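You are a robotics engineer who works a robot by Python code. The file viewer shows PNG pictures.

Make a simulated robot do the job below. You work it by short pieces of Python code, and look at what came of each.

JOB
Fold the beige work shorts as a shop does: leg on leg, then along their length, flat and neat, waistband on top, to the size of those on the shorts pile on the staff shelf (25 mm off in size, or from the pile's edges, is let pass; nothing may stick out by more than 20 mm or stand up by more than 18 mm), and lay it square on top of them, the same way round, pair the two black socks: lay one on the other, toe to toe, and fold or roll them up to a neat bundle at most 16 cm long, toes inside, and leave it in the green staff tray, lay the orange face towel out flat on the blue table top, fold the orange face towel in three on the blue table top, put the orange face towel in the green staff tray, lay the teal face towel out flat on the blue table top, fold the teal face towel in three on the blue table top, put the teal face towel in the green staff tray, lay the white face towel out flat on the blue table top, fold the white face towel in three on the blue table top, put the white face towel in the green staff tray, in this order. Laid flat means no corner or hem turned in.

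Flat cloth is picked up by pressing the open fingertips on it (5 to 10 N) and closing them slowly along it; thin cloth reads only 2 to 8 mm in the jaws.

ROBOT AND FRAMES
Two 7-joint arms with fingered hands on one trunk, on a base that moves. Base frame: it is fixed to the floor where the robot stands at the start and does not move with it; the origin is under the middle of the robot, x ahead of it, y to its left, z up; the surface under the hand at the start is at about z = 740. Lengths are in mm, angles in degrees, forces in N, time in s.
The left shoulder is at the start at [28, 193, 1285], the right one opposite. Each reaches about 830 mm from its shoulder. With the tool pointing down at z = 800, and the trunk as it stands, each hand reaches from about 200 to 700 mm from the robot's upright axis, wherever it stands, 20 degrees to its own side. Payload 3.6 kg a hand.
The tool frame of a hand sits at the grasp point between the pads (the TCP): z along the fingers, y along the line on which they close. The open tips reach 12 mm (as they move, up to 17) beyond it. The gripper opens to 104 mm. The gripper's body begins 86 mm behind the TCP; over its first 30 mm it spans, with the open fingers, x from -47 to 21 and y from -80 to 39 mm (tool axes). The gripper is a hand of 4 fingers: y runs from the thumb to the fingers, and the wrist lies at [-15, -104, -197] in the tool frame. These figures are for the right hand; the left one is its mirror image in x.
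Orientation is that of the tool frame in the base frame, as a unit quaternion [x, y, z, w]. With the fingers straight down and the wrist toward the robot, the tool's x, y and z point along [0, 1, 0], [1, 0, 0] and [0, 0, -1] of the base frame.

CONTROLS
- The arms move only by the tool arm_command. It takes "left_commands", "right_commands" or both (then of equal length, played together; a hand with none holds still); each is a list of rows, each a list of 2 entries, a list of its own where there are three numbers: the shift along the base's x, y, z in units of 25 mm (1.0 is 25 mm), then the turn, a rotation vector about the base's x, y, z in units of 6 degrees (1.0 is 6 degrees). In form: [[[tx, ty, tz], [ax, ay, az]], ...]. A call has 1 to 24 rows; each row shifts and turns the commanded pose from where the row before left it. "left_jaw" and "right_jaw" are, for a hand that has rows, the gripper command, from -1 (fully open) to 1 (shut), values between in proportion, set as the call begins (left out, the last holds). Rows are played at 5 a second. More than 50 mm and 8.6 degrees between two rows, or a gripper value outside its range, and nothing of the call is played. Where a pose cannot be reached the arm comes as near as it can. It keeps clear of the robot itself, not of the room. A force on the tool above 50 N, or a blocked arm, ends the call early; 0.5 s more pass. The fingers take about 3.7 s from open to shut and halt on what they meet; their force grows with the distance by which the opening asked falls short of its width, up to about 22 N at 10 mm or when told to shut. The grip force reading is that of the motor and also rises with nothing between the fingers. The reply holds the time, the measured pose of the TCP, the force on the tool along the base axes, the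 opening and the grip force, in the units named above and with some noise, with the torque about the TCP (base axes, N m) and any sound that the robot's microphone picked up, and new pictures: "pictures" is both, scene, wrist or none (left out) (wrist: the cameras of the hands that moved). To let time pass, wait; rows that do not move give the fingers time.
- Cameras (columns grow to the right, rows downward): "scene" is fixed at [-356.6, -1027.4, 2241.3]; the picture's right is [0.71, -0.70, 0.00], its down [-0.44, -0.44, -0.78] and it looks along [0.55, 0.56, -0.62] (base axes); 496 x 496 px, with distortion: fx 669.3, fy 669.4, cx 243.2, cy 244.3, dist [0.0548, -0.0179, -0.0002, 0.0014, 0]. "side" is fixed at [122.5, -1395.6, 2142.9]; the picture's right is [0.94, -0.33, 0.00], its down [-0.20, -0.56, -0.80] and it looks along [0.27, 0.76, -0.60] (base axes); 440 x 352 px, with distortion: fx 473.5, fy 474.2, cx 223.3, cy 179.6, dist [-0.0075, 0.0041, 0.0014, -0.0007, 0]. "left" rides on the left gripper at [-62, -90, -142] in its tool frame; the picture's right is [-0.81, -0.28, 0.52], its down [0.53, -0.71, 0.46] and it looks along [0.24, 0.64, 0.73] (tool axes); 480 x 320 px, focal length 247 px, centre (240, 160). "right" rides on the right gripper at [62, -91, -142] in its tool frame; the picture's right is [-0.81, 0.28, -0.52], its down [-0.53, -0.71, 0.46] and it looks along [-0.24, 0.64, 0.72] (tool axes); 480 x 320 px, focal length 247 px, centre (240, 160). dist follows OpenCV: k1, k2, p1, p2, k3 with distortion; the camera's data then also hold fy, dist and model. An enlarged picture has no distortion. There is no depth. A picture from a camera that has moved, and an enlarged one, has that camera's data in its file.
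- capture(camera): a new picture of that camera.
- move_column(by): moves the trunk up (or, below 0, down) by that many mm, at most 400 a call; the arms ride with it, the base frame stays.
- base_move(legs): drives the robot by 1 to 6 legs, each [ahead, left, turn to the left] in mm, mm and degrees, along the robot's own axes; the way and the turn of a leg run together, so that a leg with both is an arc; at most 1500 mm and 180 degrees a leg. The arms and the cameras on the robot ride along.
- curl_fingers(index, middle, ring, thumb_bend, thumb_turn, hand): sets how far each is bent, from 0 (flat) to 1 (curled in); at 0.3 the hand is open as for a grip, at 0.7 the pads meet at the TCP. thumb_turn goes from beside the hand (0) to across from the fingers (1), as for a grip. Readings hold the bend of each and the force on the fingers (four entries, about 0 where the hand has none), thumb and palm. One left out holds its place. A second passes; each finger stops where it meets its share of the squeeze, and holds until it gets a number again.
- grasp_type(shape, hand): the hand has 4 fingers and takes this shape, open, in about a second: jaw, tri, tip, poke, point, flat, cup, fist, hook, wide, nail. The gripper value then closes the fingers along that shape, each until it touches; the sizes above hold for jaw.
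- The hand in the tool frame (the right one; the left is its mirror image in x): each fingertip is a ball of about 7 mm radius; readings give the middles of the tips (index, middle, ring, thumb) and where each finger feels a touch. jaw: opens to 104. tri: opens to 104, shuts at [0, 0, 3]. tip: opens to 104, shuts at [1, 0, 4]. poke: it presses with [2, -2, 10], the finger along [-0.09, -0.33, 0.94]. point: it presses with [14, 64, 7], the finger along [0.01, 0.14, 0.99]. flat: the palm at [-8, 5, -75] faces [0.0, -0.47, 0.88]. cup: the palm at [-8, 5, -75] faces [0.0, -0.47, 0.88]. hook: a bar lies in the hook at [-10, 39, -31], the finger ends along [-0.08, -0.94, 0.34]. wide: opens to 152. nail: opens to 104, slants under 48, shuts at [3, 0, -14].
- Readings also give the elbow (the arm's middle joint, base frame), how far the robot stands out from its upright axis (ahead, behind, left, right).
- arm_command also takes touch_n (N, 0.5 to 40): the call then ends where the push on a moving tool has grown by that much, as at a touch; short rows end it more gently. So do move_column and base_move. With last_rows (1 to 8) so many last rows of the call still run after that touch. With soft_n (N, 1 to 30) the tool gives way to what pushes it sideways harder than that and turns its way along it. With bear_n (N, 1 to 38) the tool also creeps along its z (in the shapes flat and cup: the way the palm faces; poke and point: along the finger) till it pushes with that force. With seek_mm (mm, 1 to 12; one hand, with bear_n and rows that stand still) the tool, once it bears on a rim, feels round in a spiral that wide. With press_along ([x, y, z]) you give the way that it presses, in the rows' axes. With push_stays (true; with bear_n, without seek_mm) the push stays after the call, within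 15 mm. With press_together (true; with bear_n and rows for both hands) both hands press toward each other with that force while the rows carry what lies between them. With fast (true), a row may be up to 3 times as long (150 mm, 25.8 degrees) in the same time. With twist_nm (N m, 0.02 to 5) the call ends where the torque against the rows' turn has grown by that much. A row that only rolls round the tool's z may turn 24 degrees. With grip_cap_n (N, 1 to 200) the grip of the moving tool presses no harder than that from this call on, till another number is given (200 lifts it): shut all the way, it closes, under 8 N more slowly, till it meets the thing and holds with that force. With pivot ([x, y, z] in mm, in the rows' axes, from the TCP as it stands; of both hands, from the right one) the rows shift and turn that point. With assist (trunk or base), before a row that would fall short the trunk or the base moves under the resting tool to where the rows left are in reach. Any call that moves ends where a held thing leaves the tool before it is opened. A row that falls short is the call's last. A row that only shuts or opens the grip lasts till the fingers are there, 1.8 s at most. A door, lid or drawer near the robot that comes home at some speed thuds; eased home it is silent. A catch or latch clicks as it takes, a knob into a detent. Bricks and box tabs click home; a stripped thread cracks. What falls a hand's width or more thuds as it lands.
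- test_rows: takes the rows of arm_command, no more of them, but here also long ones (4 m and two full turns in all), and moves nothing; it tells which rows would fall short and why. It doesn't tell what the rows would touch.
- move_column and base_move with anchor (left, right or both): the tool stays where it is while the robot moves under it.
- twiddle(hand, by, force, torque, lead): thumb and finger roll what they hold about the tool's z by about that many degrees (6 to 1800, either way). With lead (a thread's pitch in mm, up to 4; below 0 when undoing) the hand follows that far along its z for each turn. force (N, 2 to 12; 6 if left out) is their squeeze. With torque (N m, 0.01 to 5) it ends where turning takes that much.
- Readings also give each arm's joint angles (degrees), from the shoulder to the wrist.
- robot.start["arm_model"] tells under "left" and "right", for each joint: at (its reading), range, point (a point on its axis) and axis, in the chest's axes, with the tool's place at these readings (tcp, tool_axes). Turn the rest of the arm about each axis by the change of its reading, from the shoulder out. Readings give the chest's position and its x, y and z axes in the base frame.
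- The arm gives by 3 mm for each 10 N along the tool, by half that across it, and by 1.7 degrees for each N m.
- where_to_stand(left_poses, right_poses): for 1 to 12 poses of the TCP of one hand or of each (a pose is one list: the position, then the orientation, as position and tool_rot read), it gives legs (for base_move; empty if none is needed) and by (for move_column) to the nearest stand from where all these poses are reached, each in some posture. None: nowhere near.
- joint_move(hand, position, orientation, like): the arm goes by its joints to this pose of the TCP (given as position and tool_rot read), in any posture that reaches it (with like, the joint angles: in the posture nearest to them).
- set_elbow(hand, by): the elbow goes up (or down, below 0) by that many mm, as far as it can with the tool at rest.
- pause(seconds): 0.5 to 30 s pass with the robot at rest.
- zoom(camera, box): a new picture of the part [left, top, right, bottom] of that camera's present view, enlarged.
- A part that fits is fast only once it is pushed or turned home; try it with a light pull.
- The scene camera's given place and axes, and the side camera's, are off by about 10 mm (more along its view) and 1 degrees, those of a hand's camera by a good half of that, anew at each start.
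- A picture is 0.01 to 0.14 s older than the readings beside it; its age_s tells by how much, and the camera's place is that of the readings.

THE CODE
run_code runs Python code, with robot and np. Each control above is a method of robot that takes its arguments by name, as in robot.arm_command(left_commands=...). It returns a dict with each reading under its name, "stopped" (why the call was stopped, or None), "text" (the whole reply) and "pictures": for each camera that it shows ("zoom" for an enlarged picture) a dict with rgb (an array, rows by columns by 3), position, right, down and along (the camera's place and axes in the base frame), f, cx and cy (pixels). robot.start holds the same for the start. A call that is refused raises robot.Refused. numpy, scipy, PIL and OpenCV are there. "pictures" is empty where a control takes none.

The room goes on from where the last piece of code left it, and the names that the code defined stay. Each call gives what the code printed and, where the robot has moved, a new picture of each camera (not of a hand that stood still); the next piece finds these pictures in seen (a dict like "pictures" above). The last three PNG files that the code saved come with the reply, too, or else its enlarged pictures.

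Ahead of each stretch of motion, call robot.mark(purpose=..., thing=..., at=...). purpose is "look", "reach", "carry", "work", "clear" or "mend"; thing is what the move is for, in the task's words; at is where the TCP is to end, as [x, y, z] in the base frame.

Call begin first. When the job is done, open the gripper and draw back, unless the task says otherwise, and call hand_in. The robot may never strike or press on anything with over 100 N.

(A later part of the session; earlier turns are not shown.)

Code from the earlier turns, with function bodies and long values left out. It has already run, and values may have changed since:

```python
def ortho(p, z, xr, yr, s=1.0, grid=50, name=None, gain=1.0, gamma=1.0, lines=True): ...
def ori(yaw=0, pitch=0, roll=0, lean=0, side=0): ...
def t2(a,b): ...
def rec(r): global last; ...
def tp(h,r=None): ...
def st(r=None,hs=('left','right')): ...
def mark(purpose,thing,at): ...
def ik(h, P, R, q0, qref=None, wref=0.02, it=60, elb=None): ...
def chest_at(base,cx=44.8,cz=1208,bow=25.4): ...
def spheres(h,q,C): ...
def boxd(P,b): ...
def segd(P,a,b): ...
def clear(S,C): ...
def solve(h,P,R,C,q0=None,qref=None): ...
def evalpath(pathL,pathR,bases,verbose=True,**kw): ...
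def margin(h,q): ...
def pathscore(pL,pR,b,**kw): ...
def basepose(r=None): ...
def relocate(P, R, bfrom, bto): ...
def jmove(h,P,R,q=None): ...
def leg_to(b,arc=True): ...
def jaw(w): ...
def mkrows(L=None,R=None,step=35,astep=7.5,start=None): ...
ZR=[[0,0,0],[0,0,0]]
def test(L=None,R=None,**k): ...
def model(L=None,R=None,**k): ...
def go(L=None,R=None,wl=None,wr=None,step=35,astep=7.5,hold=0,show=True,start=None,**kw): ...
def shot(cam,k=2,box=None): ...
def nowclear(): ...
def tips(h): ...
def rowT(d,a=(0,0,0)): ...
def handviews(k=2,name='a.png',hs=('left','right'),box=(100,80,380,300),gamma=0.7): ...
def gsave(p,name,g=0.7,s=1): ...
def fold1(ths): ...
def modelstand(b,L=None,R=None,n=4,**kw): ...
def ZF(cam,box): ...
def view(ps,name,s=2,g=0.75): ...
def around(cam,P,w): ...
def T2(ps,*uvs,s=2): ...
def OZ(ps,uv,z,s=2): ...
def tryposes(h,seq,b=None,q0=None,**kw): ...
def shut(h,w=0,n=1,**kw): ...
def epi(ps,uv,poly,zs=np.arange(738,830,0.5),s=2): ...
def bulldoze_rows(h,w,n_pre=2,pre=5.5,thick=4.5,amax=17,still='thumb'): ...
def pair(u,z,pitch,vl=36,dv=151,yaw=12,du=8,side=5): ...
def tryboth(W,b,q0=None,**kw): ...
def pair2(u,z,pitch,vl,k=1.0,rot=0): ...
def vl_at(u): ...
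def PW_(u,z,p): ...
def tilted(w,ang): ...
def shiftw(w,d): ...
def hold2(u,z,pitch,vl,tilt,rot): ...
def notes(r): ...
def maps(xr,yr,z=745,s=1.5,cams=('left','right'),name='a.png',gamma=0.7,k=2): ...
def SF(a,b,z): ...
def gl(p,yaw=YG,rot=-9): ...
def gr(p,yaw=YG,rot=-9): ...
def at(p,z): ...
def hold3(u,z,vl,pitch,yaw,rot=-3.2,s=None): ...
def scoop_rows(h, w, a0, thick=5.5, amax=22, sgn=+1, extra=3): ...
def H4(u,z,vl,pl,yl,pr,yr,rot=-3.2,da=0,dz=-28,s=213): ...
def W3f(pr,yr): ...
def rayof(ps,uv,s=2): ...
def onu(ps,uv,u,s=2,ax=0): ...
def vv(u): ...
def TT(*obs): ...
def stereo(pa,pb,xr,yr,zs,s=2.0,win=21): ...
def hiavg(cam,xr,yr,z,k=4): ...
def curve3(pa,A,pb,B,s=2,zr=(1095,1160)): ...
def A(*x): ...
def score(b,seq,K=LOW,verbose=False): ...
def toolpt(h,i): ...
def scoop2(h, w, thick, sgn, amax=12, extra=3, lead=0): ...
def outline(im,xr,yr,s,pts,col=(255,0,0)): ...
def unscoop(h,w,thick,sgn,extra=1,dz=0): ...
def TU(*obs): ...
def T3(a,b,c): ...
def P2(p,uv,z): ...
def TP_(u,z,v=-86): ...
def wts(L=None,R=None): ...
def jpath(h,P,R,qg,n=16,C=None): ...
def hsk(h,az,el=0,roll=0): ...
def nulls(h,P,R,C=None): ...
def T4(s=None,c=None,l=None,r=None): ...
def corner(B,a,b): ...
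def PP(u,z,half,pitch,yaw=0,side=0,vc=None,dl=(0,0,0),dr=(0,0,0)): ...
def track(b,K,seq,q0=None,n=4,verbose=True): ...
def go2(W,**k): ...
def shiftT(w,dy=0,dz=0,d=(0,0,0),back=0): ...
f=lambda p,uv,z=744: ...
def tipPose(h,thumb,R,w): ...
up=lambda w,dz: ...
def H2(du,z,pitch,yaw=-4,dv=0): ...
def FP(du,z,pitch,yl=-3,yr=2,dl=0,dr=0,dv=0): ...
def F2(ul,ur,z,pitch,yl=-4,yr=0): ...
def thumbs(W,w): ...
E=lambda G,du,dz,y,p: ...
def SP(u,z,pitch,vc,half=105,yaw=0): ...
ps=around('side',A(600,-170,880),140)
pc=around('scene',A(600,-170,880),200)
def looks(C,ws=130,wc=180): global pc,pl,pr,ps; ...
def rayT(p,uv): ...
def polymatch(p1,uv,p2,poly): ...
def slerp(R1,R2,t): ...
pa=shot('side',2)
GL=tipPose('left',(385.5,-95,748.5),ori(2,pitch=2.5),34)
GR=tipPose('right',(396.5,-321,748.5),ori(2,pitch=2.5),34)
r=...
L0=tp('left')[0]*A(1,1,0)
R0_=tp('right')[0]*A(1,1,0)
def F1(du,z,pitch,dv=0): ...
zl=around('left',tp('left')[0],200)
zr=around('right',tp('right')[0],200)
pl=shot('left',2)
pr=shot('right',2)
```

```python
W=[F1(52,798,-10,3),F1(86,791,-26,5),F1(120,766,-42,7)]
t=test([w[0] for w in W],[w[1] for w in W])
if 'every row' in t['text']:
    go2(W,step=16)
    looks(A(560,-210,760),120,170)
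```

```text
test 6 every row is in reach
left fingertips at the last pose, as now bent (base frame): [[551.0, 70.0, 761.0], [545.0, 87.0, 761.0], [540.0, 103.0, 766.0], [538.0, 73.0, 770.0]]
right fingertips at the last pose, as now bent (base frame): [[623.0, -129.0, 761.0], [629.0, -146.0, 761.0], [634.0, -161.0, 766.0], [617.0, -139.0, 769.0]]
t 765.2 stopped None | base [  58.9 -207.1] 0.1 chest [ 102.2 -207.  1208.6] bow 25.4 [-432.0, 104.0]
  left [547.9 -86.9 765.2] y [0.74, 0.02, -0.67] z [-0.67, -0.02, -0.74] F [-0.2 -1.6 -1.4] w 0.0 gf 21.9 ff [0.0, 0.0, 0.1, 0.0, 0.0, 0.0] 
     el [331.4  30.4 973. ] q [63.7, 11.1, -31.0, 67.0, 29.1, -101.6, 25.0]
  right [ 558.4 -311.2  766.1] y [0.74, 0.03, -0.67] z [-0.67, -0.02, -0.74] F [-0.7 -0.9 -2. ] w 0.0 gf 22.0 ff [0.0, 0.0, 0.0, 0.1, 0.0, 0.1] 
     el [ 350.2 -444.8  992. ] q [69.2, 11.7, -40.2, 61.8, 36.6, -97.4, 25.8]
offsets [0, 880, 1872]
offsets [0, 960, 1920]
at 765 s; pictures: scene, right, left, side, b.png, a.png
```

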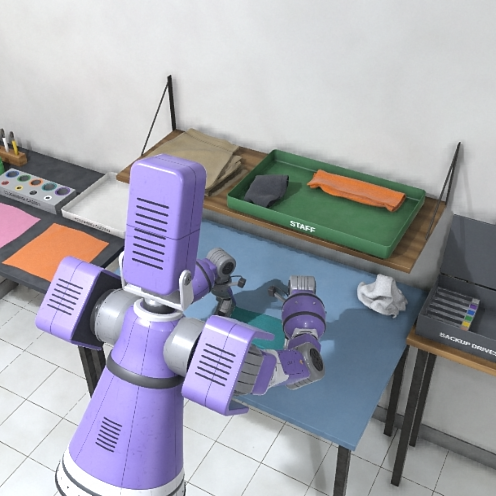

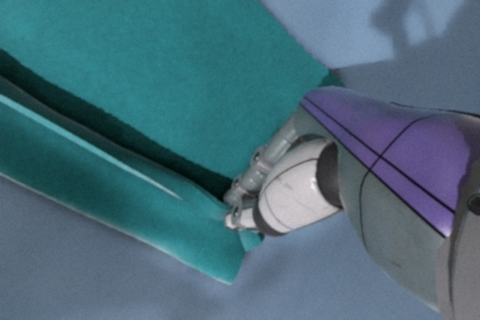

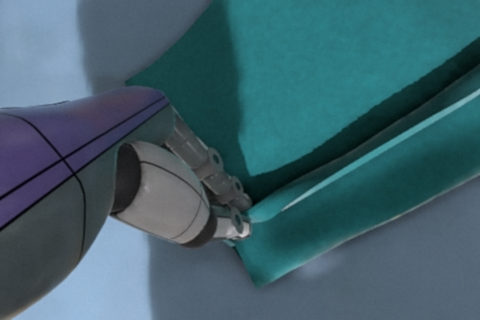

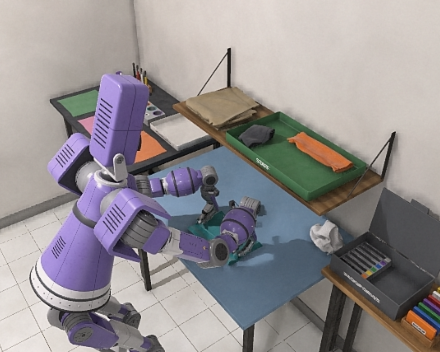

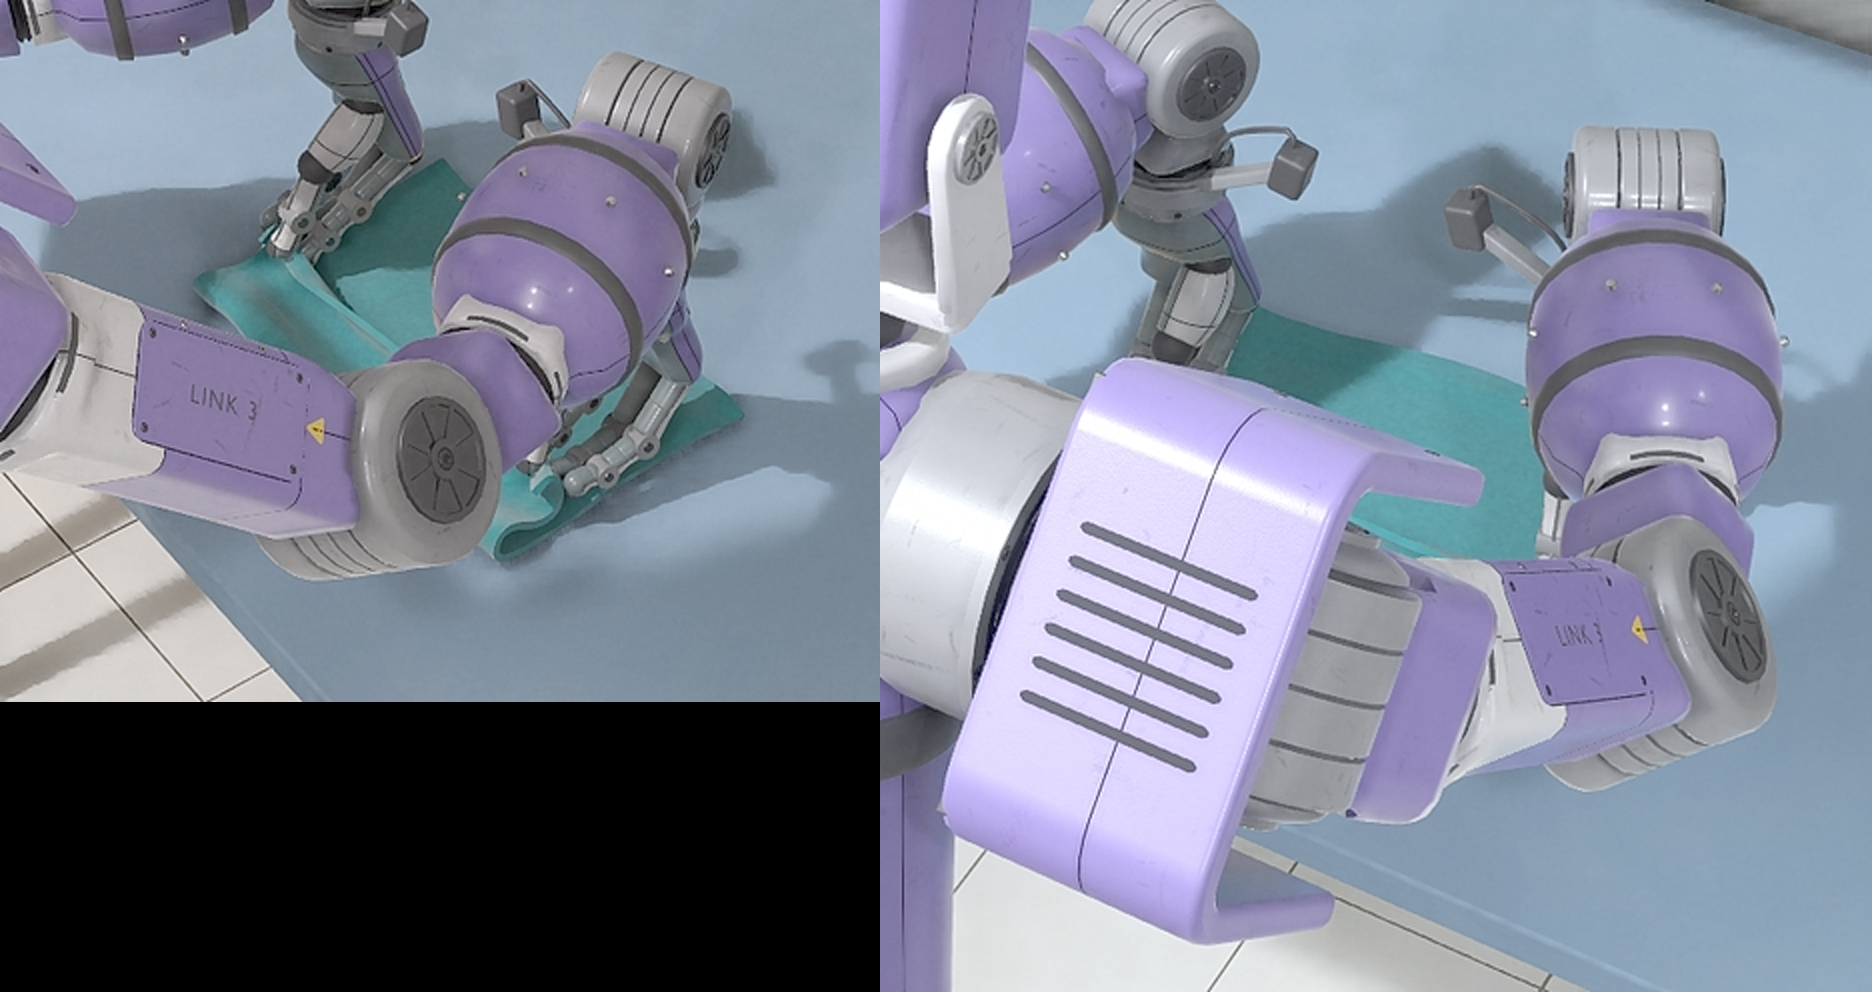

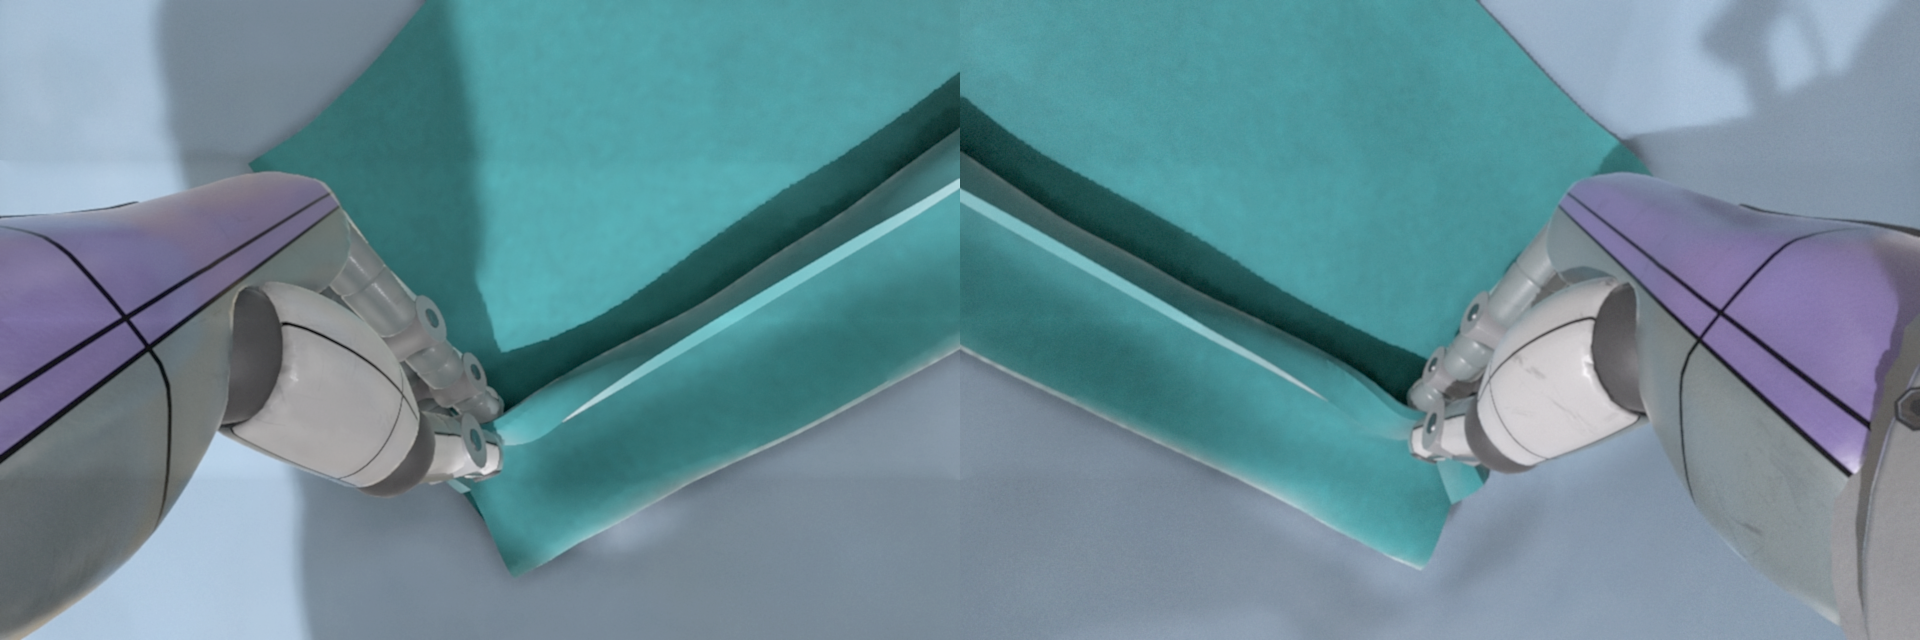

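```python
print('crease L',f(pl,(516,574),750),f(pl,(700,478),750),f(pl,(955,350),750),'R',f(pr,(462,568),750),f(pr,(250,465),750),f(pr,(5,352),750))
print('far',f(pl,(249,164)),f(pl,(340,95)),f(pl,(425,2)),f(pr,(688,170)),f(pr,(600,90)),f(pr,(520,2)))
print('side',P2(ps,(192,285),750),P2(ps,(495,552),750),P2(ps,(445,158),744),P2(ps,(745,415),744))
```

```text
crease L [484.5 -64.  750. ] [ 488.9 -143.6  750. ] [ 492.3 -230.2  750. ] R [ 494.3 -346.8  750. ] [ 489.5 -254.2  750. ] [ 483.4 -170.6  750. ]
far [680.  -55.2 744. ] [ 678.5 -102.8  744. ] [ 685.4 -147.9  744. ] [ 680.2 -328.4  744. ] [ 679.8 -279.5  744. ] [ 683.6 -236.6  744. ]
side [483. -66. 750.] [ 498. -342.  750.] [675. -58. 744.] [ 679. -340.  744.]
at 765 s; pictures: none, as the robot has not moved
```

```python
cur=(tp('left'),tp('right'))
W0=((cur[0][0]+A(7,0,0),cur[0][1]),cur[1])
W1=shiftT(W0,dy=-12)
W2=shiftT(W1,d=(36,0,4))
FL=(A(647,-83,753.5),ori(0,pitch=0.5)); FR=(A(653,-315,753.5),ori(1,pitch=0.5))
W3=((A(622,-84,790),ori(1,pitch=-18)),(A(630,-313,790),ori(1,pitch=-18)))
W4=(up(FL,26),up(FR,26))
t=test([w[0] for w in (W0,W1,W2,W3,W4)]+[FL],[w[1] for w in (W0,W1,W2,W3,W4)]+[FR])
go2([W0],step=8,show=False)
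mark('clear','teal face towel',W2[0][0])
go2([W1],wl=24,wr=24,step=3,hold=1,show=False)
mark('reach','teal face towel',FL[0])
go2([W2,W3,W4],wl=34,wr=34,step=14)
looks(A(580,-210,760),120,170)
```

```text
test 9 every row is in reach
left fingertips at the last pose, as now bent (base frame): [[647.0, 103.0, 750.0], [641.0, 120.0, 751.0], [634.0, 136.0, 754.0], [632.0, 106.0, 750.0]]
right fingertips at the last pose, as now bent (base frame): [[718.0, -104.0, 749.0], [722.0, -122.0, 749.0], [725.0, -138.0, 753.0], [708.0, -115.0, 749.0]]
t 769.9 stopped None | base [  58.9 -207.2] 0.1 chest [ 101.8 -207.2 1209.4] bow 25.3 [-432.0, 104.0]
  left [647.5 -83.1 780.1] y [1.0, -0.0, 0.01] z [0.01, -0.01, -1.0] F [ 0.3  0.1 -0.3] w 34.6 gf 0.0 ff [0.0, 0.0, 0.2, 0.0, 0.0, 0.0] 
     el [294.   82.7 959. ] q [56.7, 21.6, -39.6, 85.6, 13.6, -67.2, 37.6]
  right [ 652.9 -314.5  780.1] y [1.0, 0.02, 0.01] z [0.01, 0.01, -1.0] F [ 0.   0.1 -0.4] w 35.0 gf 0.1 ff [0.1, 0.0, 0.1, 0.0, 0.1, 0.1] 
     el [ 304.6 -491.5  965. ] q [59.4, 20.8, -43.3, 83.5, 14.2, -66.3, 39.5]
offsets [0, 880, 1872]
offsets [0, 960, 1920]
at 770 s; pictures: scene, right, left, side, b.png, a.png
```

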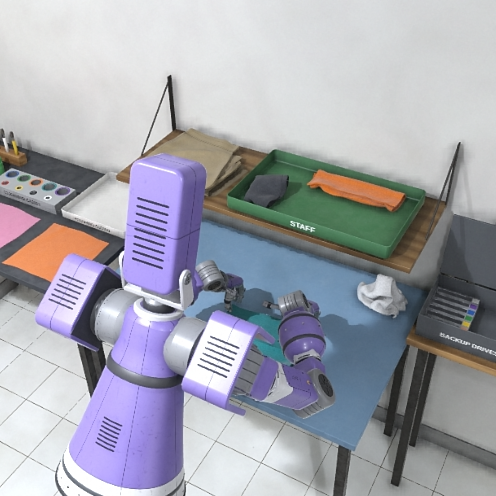

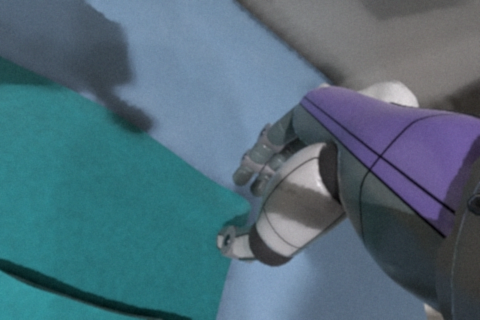

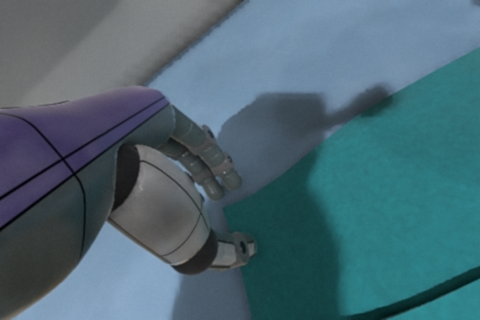

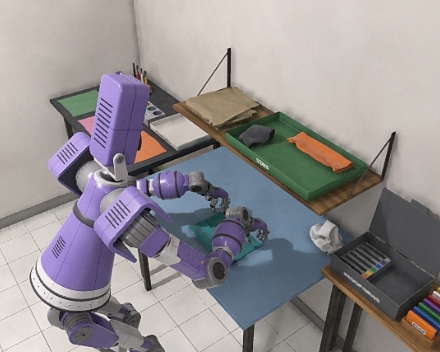

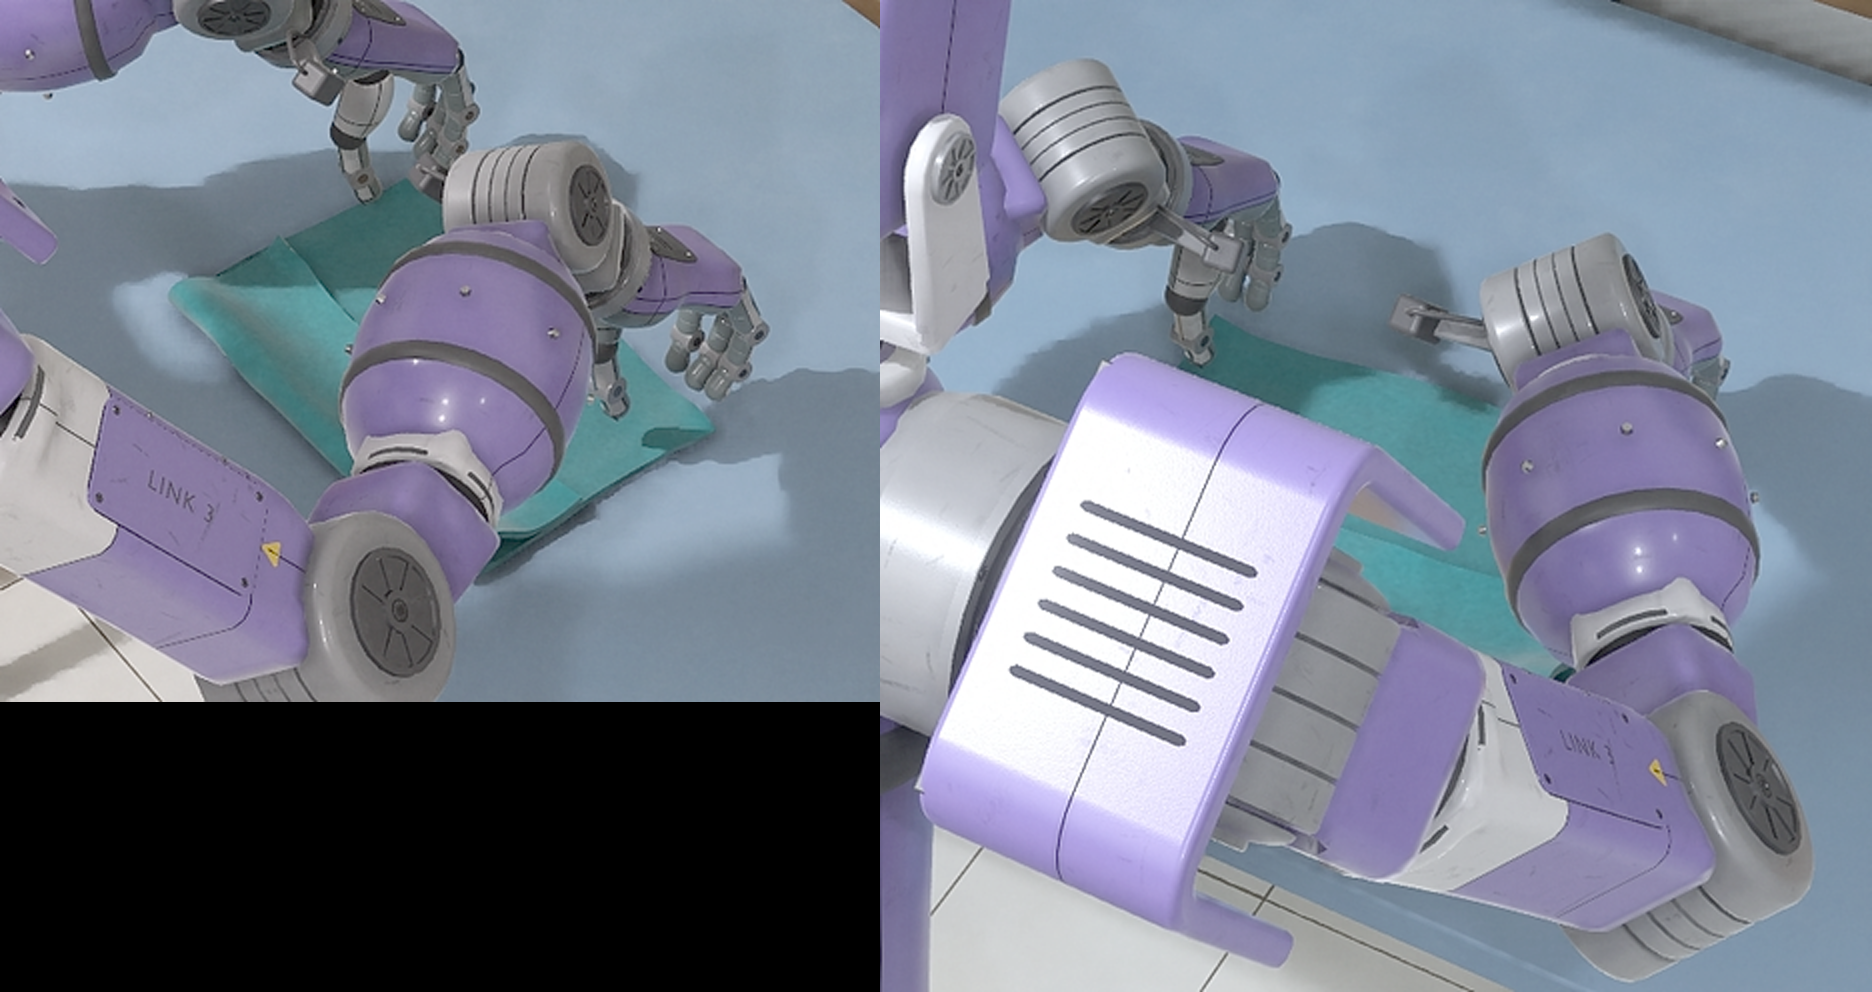

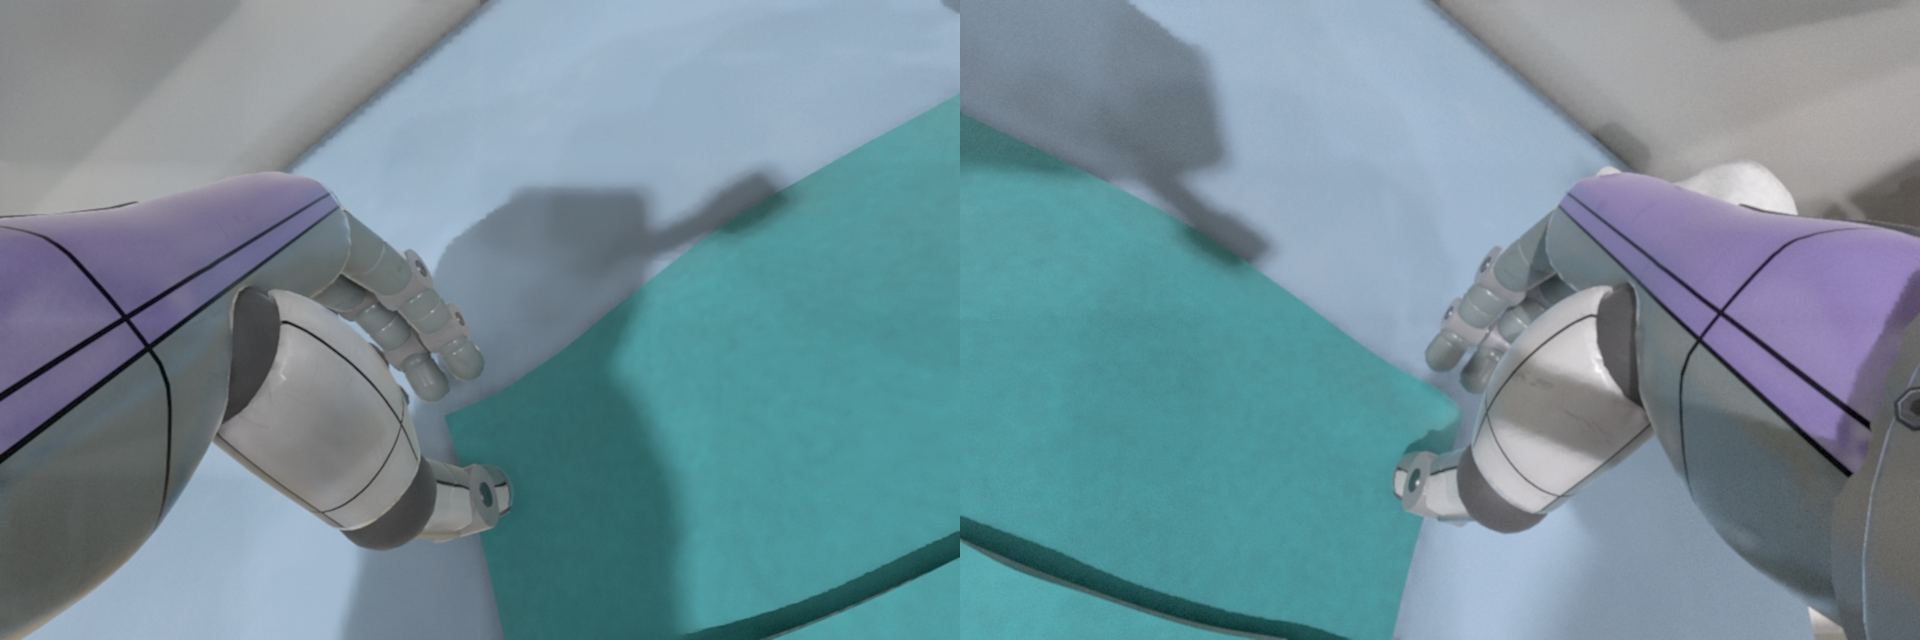

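```python
print('L',f(pl,(446,414)),f(pl,(520,381)),f(pl,(560,355)),f(pl,(490,570)),'R',f(pr,(500,408)),f(pr,(460,380)),f(pr,(400,348)),f(pr,(450,570)))
print('flap hem',f(pl,(760,638),752),f(pl,(955,555),752),f(pr,(5,540),752),f(pr,(250,628),752),P2(ps,(282,237),752),P2(ps,(583,497),752))
print('crease',P2(ps,(168,295),750),P2(ps,(250,385),750),P2(ps,(345,475),750),P2(ps,(482,580),745),'far',P2(ps,(715,432),744),P2(pc,(335,315),744))
```

```text
L [683. -55. 744.] [677.8 -93.9 744. ] [ 678.7 -114.7  744. ] [613.3 -56.1 744. ] R [ 679.3 -333.4  744. ] [ 680.5 -310.6  744. ] [ 677.8 -280.2  744. ] [ 608.1 -334.3  744. ]
flap hem [ 566.5 -130.3  752. ] [ 567.6 -179.5  752. ] [ 565.2 -217.4  752. ] [ 568.9 -279.1  752. ] [570. -64. 752.] [ 580. -341.  752.]
crease [488. -64. 750.] [ 484. -156.  750.] [ 486. -247.  750.] [ 502. -352.  745.] far [ 677. -341.  744.] [674. -59. 744.]
at 770 s; pictures: none, as the robot has not moved
```

```python
FL=(A(643.5,-81,753.5),ori(0,pitch=0.3)); FR=(A(649.5,-313,753.5),ori(0,pitch=0.3))
go2([(up(FL,5),up(FR,5))],step=12,show=False)
r=rec(robot.arm_command(left_commands=[ZR]*5,right_commands=[ZR]*5,bear_n=7,press_along=[0,0,-1])); print(notes(r)); st(); print(tips('left').round(1),tips('right').round(1))
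zl=around('left',tp('left')[0],220); zr=around('right',tp('right')[0],220)
view([zl,zr],'a.png',2,0.6)
```

```text
[]
t 772.2 stopped None | base [  58.9 -207.2] 0.1 chest [ 100.  -207.2 1209.5] bow 25.2 [-432.0, 104.0]
  left [643.6 -81.3 753.9] y [1.0, 0.01, 0.01] z [0.01, 0.0, -1.0] F [-1.3  0.8  8. ] w 33.8 gf 0.1 ff [0.0, 0.1, 0.0, 0.0, 0.0, 0.1] 
     el [287.2  77.4 953. ] q [55.1, 20.6, -40.0, 82.1, 11.3, -63.4, 38.3]
  right [ 649.9 -313.2  753.6] y [1.0, -0.0, 0.01] z [0.01, 0.0, -1.0] F [-0.6 -1.2  9.1] w 32.7 gf 0.1 ff [0.0, 0.0, 0.1, 0.0, 0.0, 0.1] 
     el [ 300.9 -483.1  959. ] q [58.1, 19.1, -43.7, 79.2, 11.9, -63.0, 40.6]
[[666.1 -87.3 750.4]
 [666.3 -69.9 750.2]
 [669.  -52.2 754.6]
 [618.2 -82.3 750.1]] [[ 673.6 -307.   749.4]
 [ 674.2 -324.   749.8]
 [ 674.4 -340.2  753.9]
 [ 625.3 -312.5  751.4]]
offsets [0, 960, 1920]
at 772 s; pictures: scene, right, left, side, a.png
```

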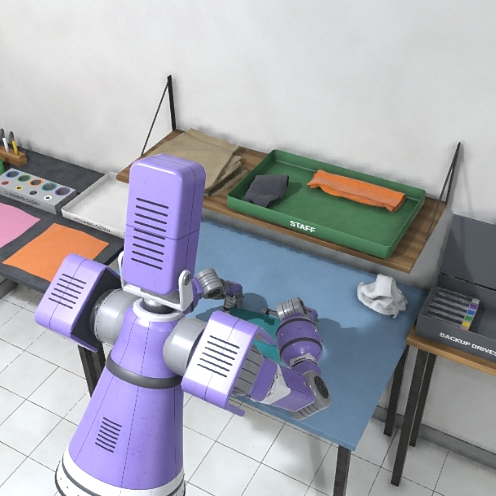

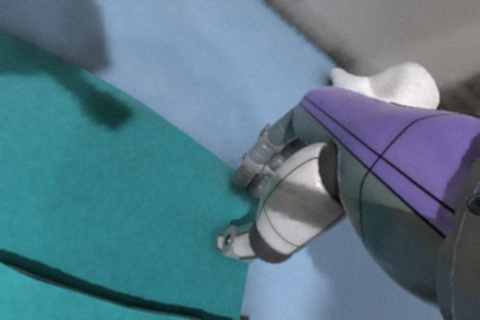

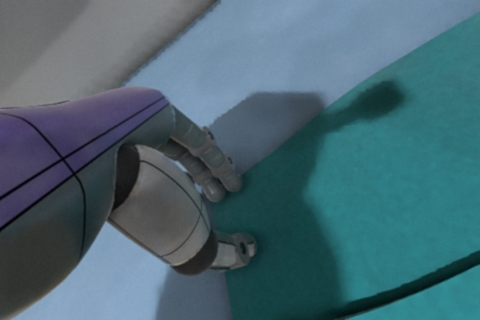

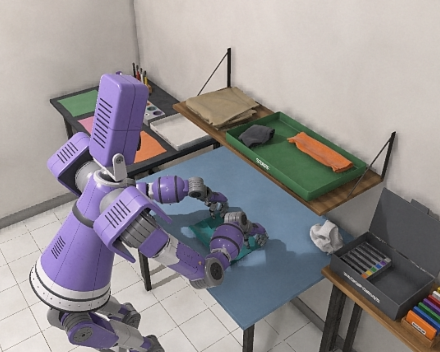

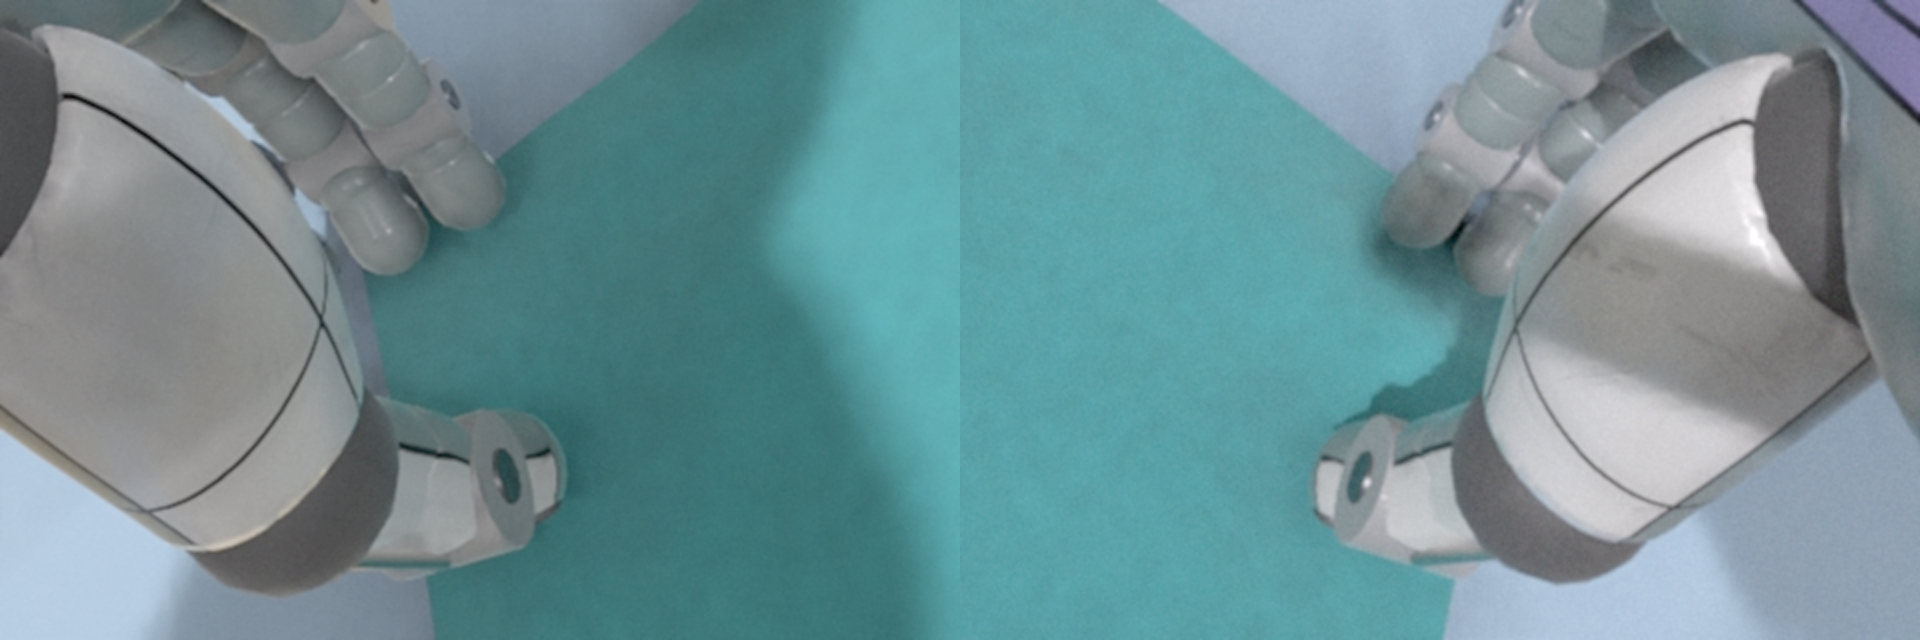

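```python
rl=[rowT((-10/6,0,0))]*6+[ZR]*4
xr=tp('right')[1].as_matrix()[:,0]
rr=[rowT((-10/6,0,0),-xr*0.8)]+[rowT((-10/6,0,0))]*5+[ZR]*4
r=rec(robot.arm_command(left_commands=rl,right_commands=rr,left_jaw=1,right_jaw=1,bear_n=7,press_along=[0,0,-1])); print(notes(r)); st(); print(tips('left').round(1),tips('right').round(1))
zl=around('left',tp('left')[0],200); zr=around('right',tp('right')[0],200)
view([zl,zr],'b.png',2,0.6)
L0=tp('left')[0]*A(1,1,0); R0_=tp('right')[0]*A(1,1,0)
def F2(du,z,pitch,dv=0): return ((L0+A(-du,dv,z),ori(0,pitch=pitch)),(R0_+A(-du,dv,z),ori(0,pitch=pitch)))
mark('work','teal face towel',L0+A(-120,-4,772))
go2([F2(2,768,1),F2(16,788,5)],step=14)
pl=shot('left',2);pr=shot('right',2); view([pl,pr],'a.png',1,0.65)
```

```text
[]
t 774.5 stopped None | base [  58.8 -207.1] 0.1 chest [ 100.6 -207.2 1209.4] bow 25.2 [-432.0, 104.0]
  left [633.9 -81.5 754.6] y [1.0, 0.01, 0.01] z [0.01, 0.0, -1.0] F [ 0.2 -0.1  6.8] w 0.0 gf 22.4 ff [0.1, 0.0, 0.0, 0.0, 0.0, 0.0] 
     el [280.4  82.6 950. ] q [53.6, 21.5, -39.8, 85.0, 10.9, -64.6, 39.0]
  right [ 641.  -312.8  754.5] y [1.0, 0.0, 0.02] z [0.02, 0.0, -1.0] F [ 1.5 -0.   7.9] w 0.0 gf 22.6 ff [0.1, 0.0, 0.0, 0.0, 0.0, 0.0] 
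     el [ 291.9 -488.7  954. ] q [56.2, 20.2, -43.7, 82.7, 10.3, -63.6, 41.9]
[[638.1 -89.  749.3]
 [638.  -70.4 750.9]
 [633.4 -53.2 755.4]
 [623.9 -81.6 751. ]] [[ 645.1 -306.8  750.9]
 [ 644.  -323.8  749.9]
 [ 640.9 -339.2  754.4]
 [ 629.1 -313.2  750.6]]
offsets [0, 960, 1920]
t 775.7 stopped None | base [  58.9 -207.2] 0.1 chest [ 101.8 -207.2 1209.4] bow 25.3 [-432.0, 104.0]
  left [616.7 -81.3 784.4] y [1.0, -0.0, 0.08] z [0.08, 0.0, -1.0] F [ 0.3  0.  -0.4] w 0.0 gf 21.9 ff [0.0, 0.1, 0.0, 0.0, 0.0, 0.1] 
     el [260.7 100.2 944.9] q [49.7, 24.8, -38.8, 96.5, 7.8, -67.5, 41.3]
  right [ 623.4 -313.2  783.9] y [1.0, 0.0, 0.08] z [0.08, 0.0, -1.0] F [ 0.   0.  -0.3] w 0.0 gf 22.1 ff [0.0, 0.1, 0.1, 0.0, 0.0, 0.0] 
     el [ 274.3 -505.3  950. ] q [52.8, 23.3, -42.7, 94.0, 7.1, -67.8, 44.5]
offsets [0, 960, 1920]
at 776 s; pictures: scene, right, left, side, b.png, a.png
```

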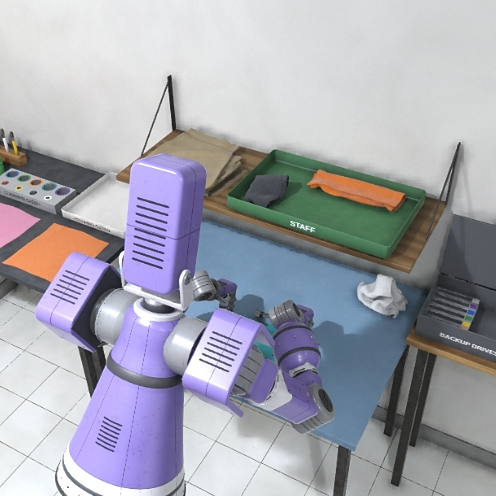

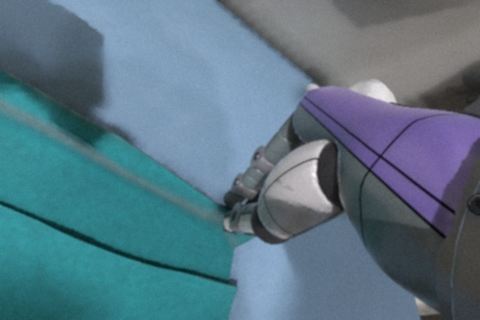

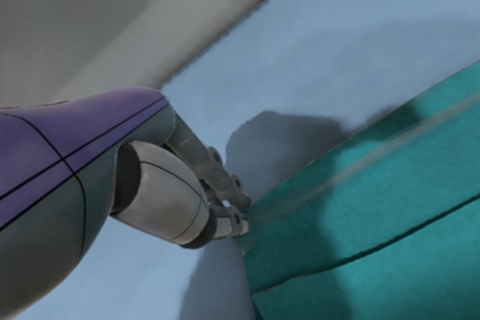

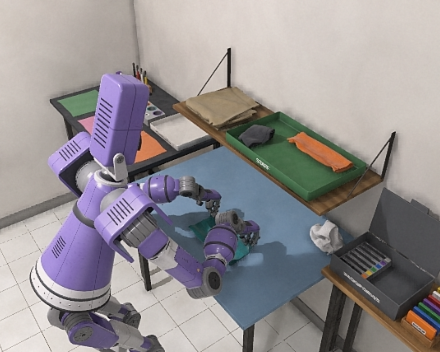

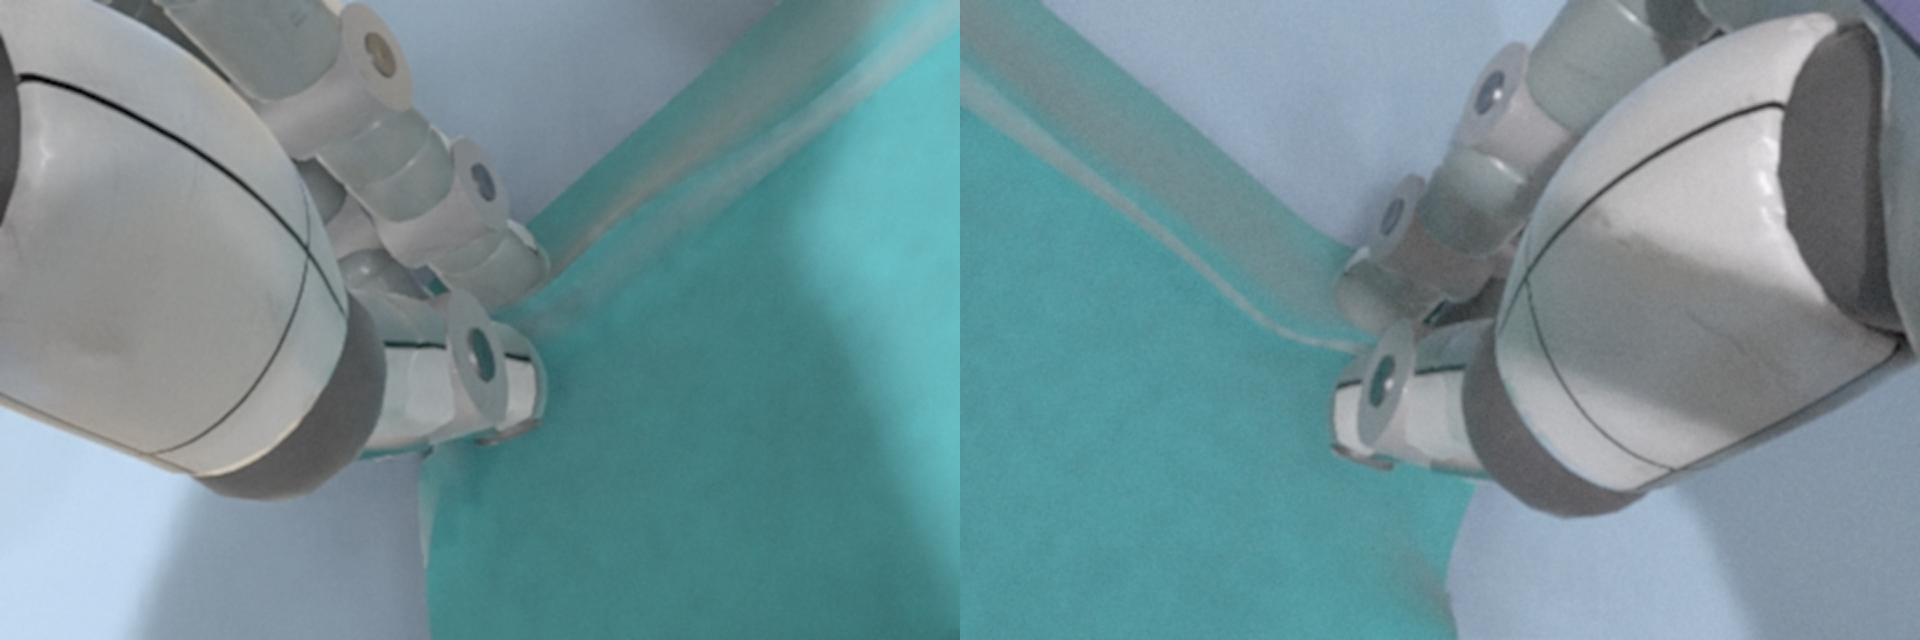

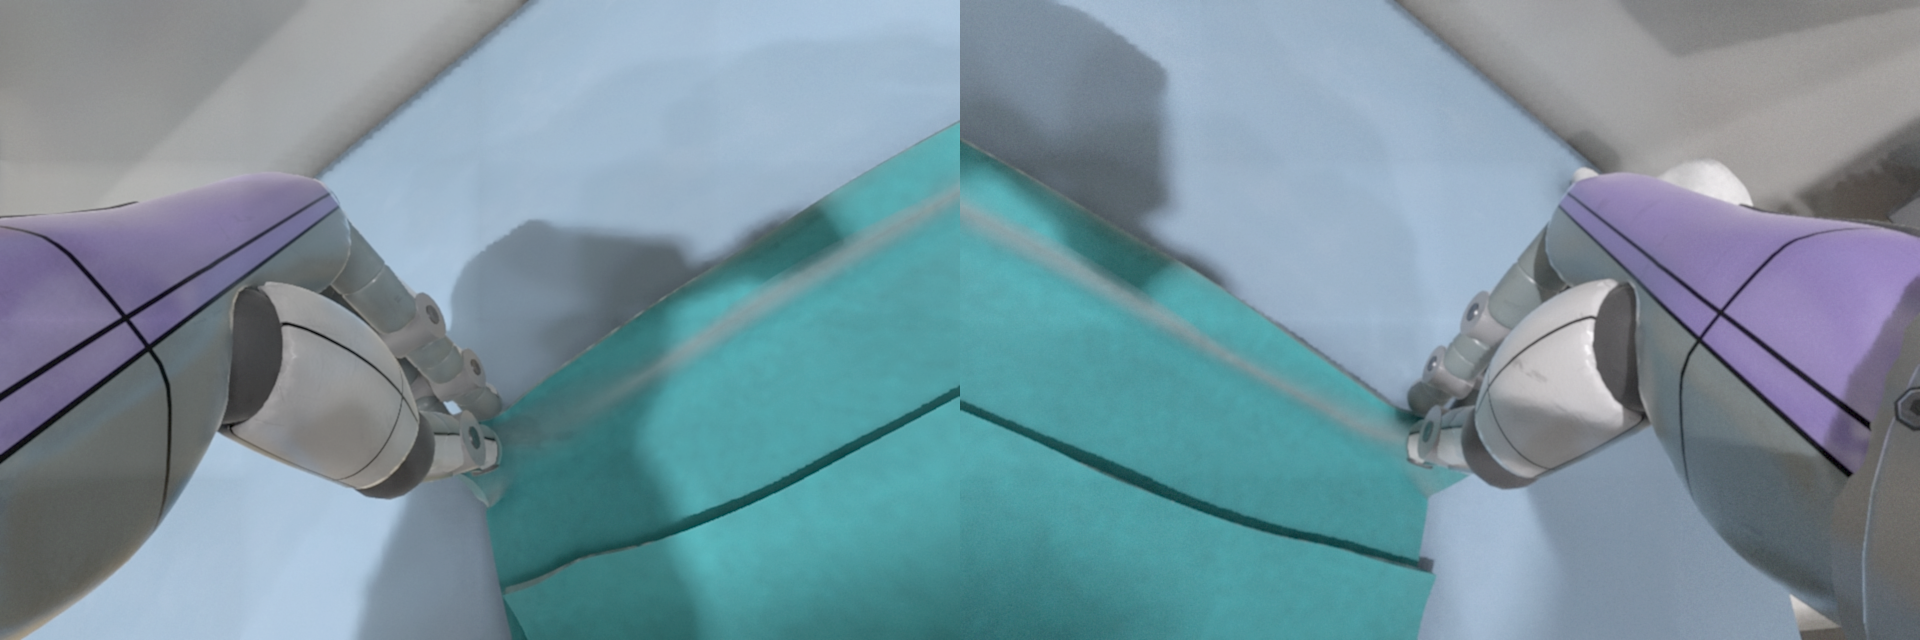

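```python
print('flap hem',f(pl,(505,590),752),f(pl,(955,398),752),f(pr,(5,412),752),f(pr,(472,574),752))
def F3(ul,ur,z,pitch,dv=0): return ((A(ul,-81.5+dv,z),ori(0,pitch=pitch)),(A(ur,-313+dv,z),ori(1,pitch=pitch)))
W=[F3(588,598,801,14,-1),F3(556,568,795,27,-3),F3(531,544,774,40,-4)]
go2(W,step=16)
looks(A(540,-210,760),110,170)
```

```text
flap hem [574.9 -60.9 752. ] [ 569.1 -203.4  752. ] [ 563.9 -194.3  752. ] [ 580.6 -338.1  752. ]
t 778.0 stopped None | base [  58.9 -207.2] 0.1 chest [ 101.8 -207.2 1208.7] bow 25.3 [-432.0, 104.0]
  left [531.  -85.6 774.2] y [0.77, 0.0, 0.64] z [0.64, -0.01, -0.77] F [1.7 0.7 0.9] w 0.0 gf 22.6 ff [0.1, 0.1, 0.0, 0.0, 0.0, 0.0] 
     el [ 91.9  95.3 908. ] q [15.1, 23.5, -33.0, 107.6, -59.9, -37.2, 79.5]
  right [ 543.4 -316.8  773.9] y [0.77, 0.01, 0.64] z [0.64, 0.01, -0.77] F [1.1 1.6 1.5] w 0.0 gf 22.1 ff [0.1, 0.1, 0.0, 0.0, 0.1, 0.0] 
     el [ 120.6 -518.9  910. ] q [21.0, 25.8, -39.3, 105.6, -58.2, -41.4, 81.5]
offsets [0, 880, 1872]
offsets [0, 960, 1920]
at 778 s; pictures: scene, right, left, side, b.png, a.png
```

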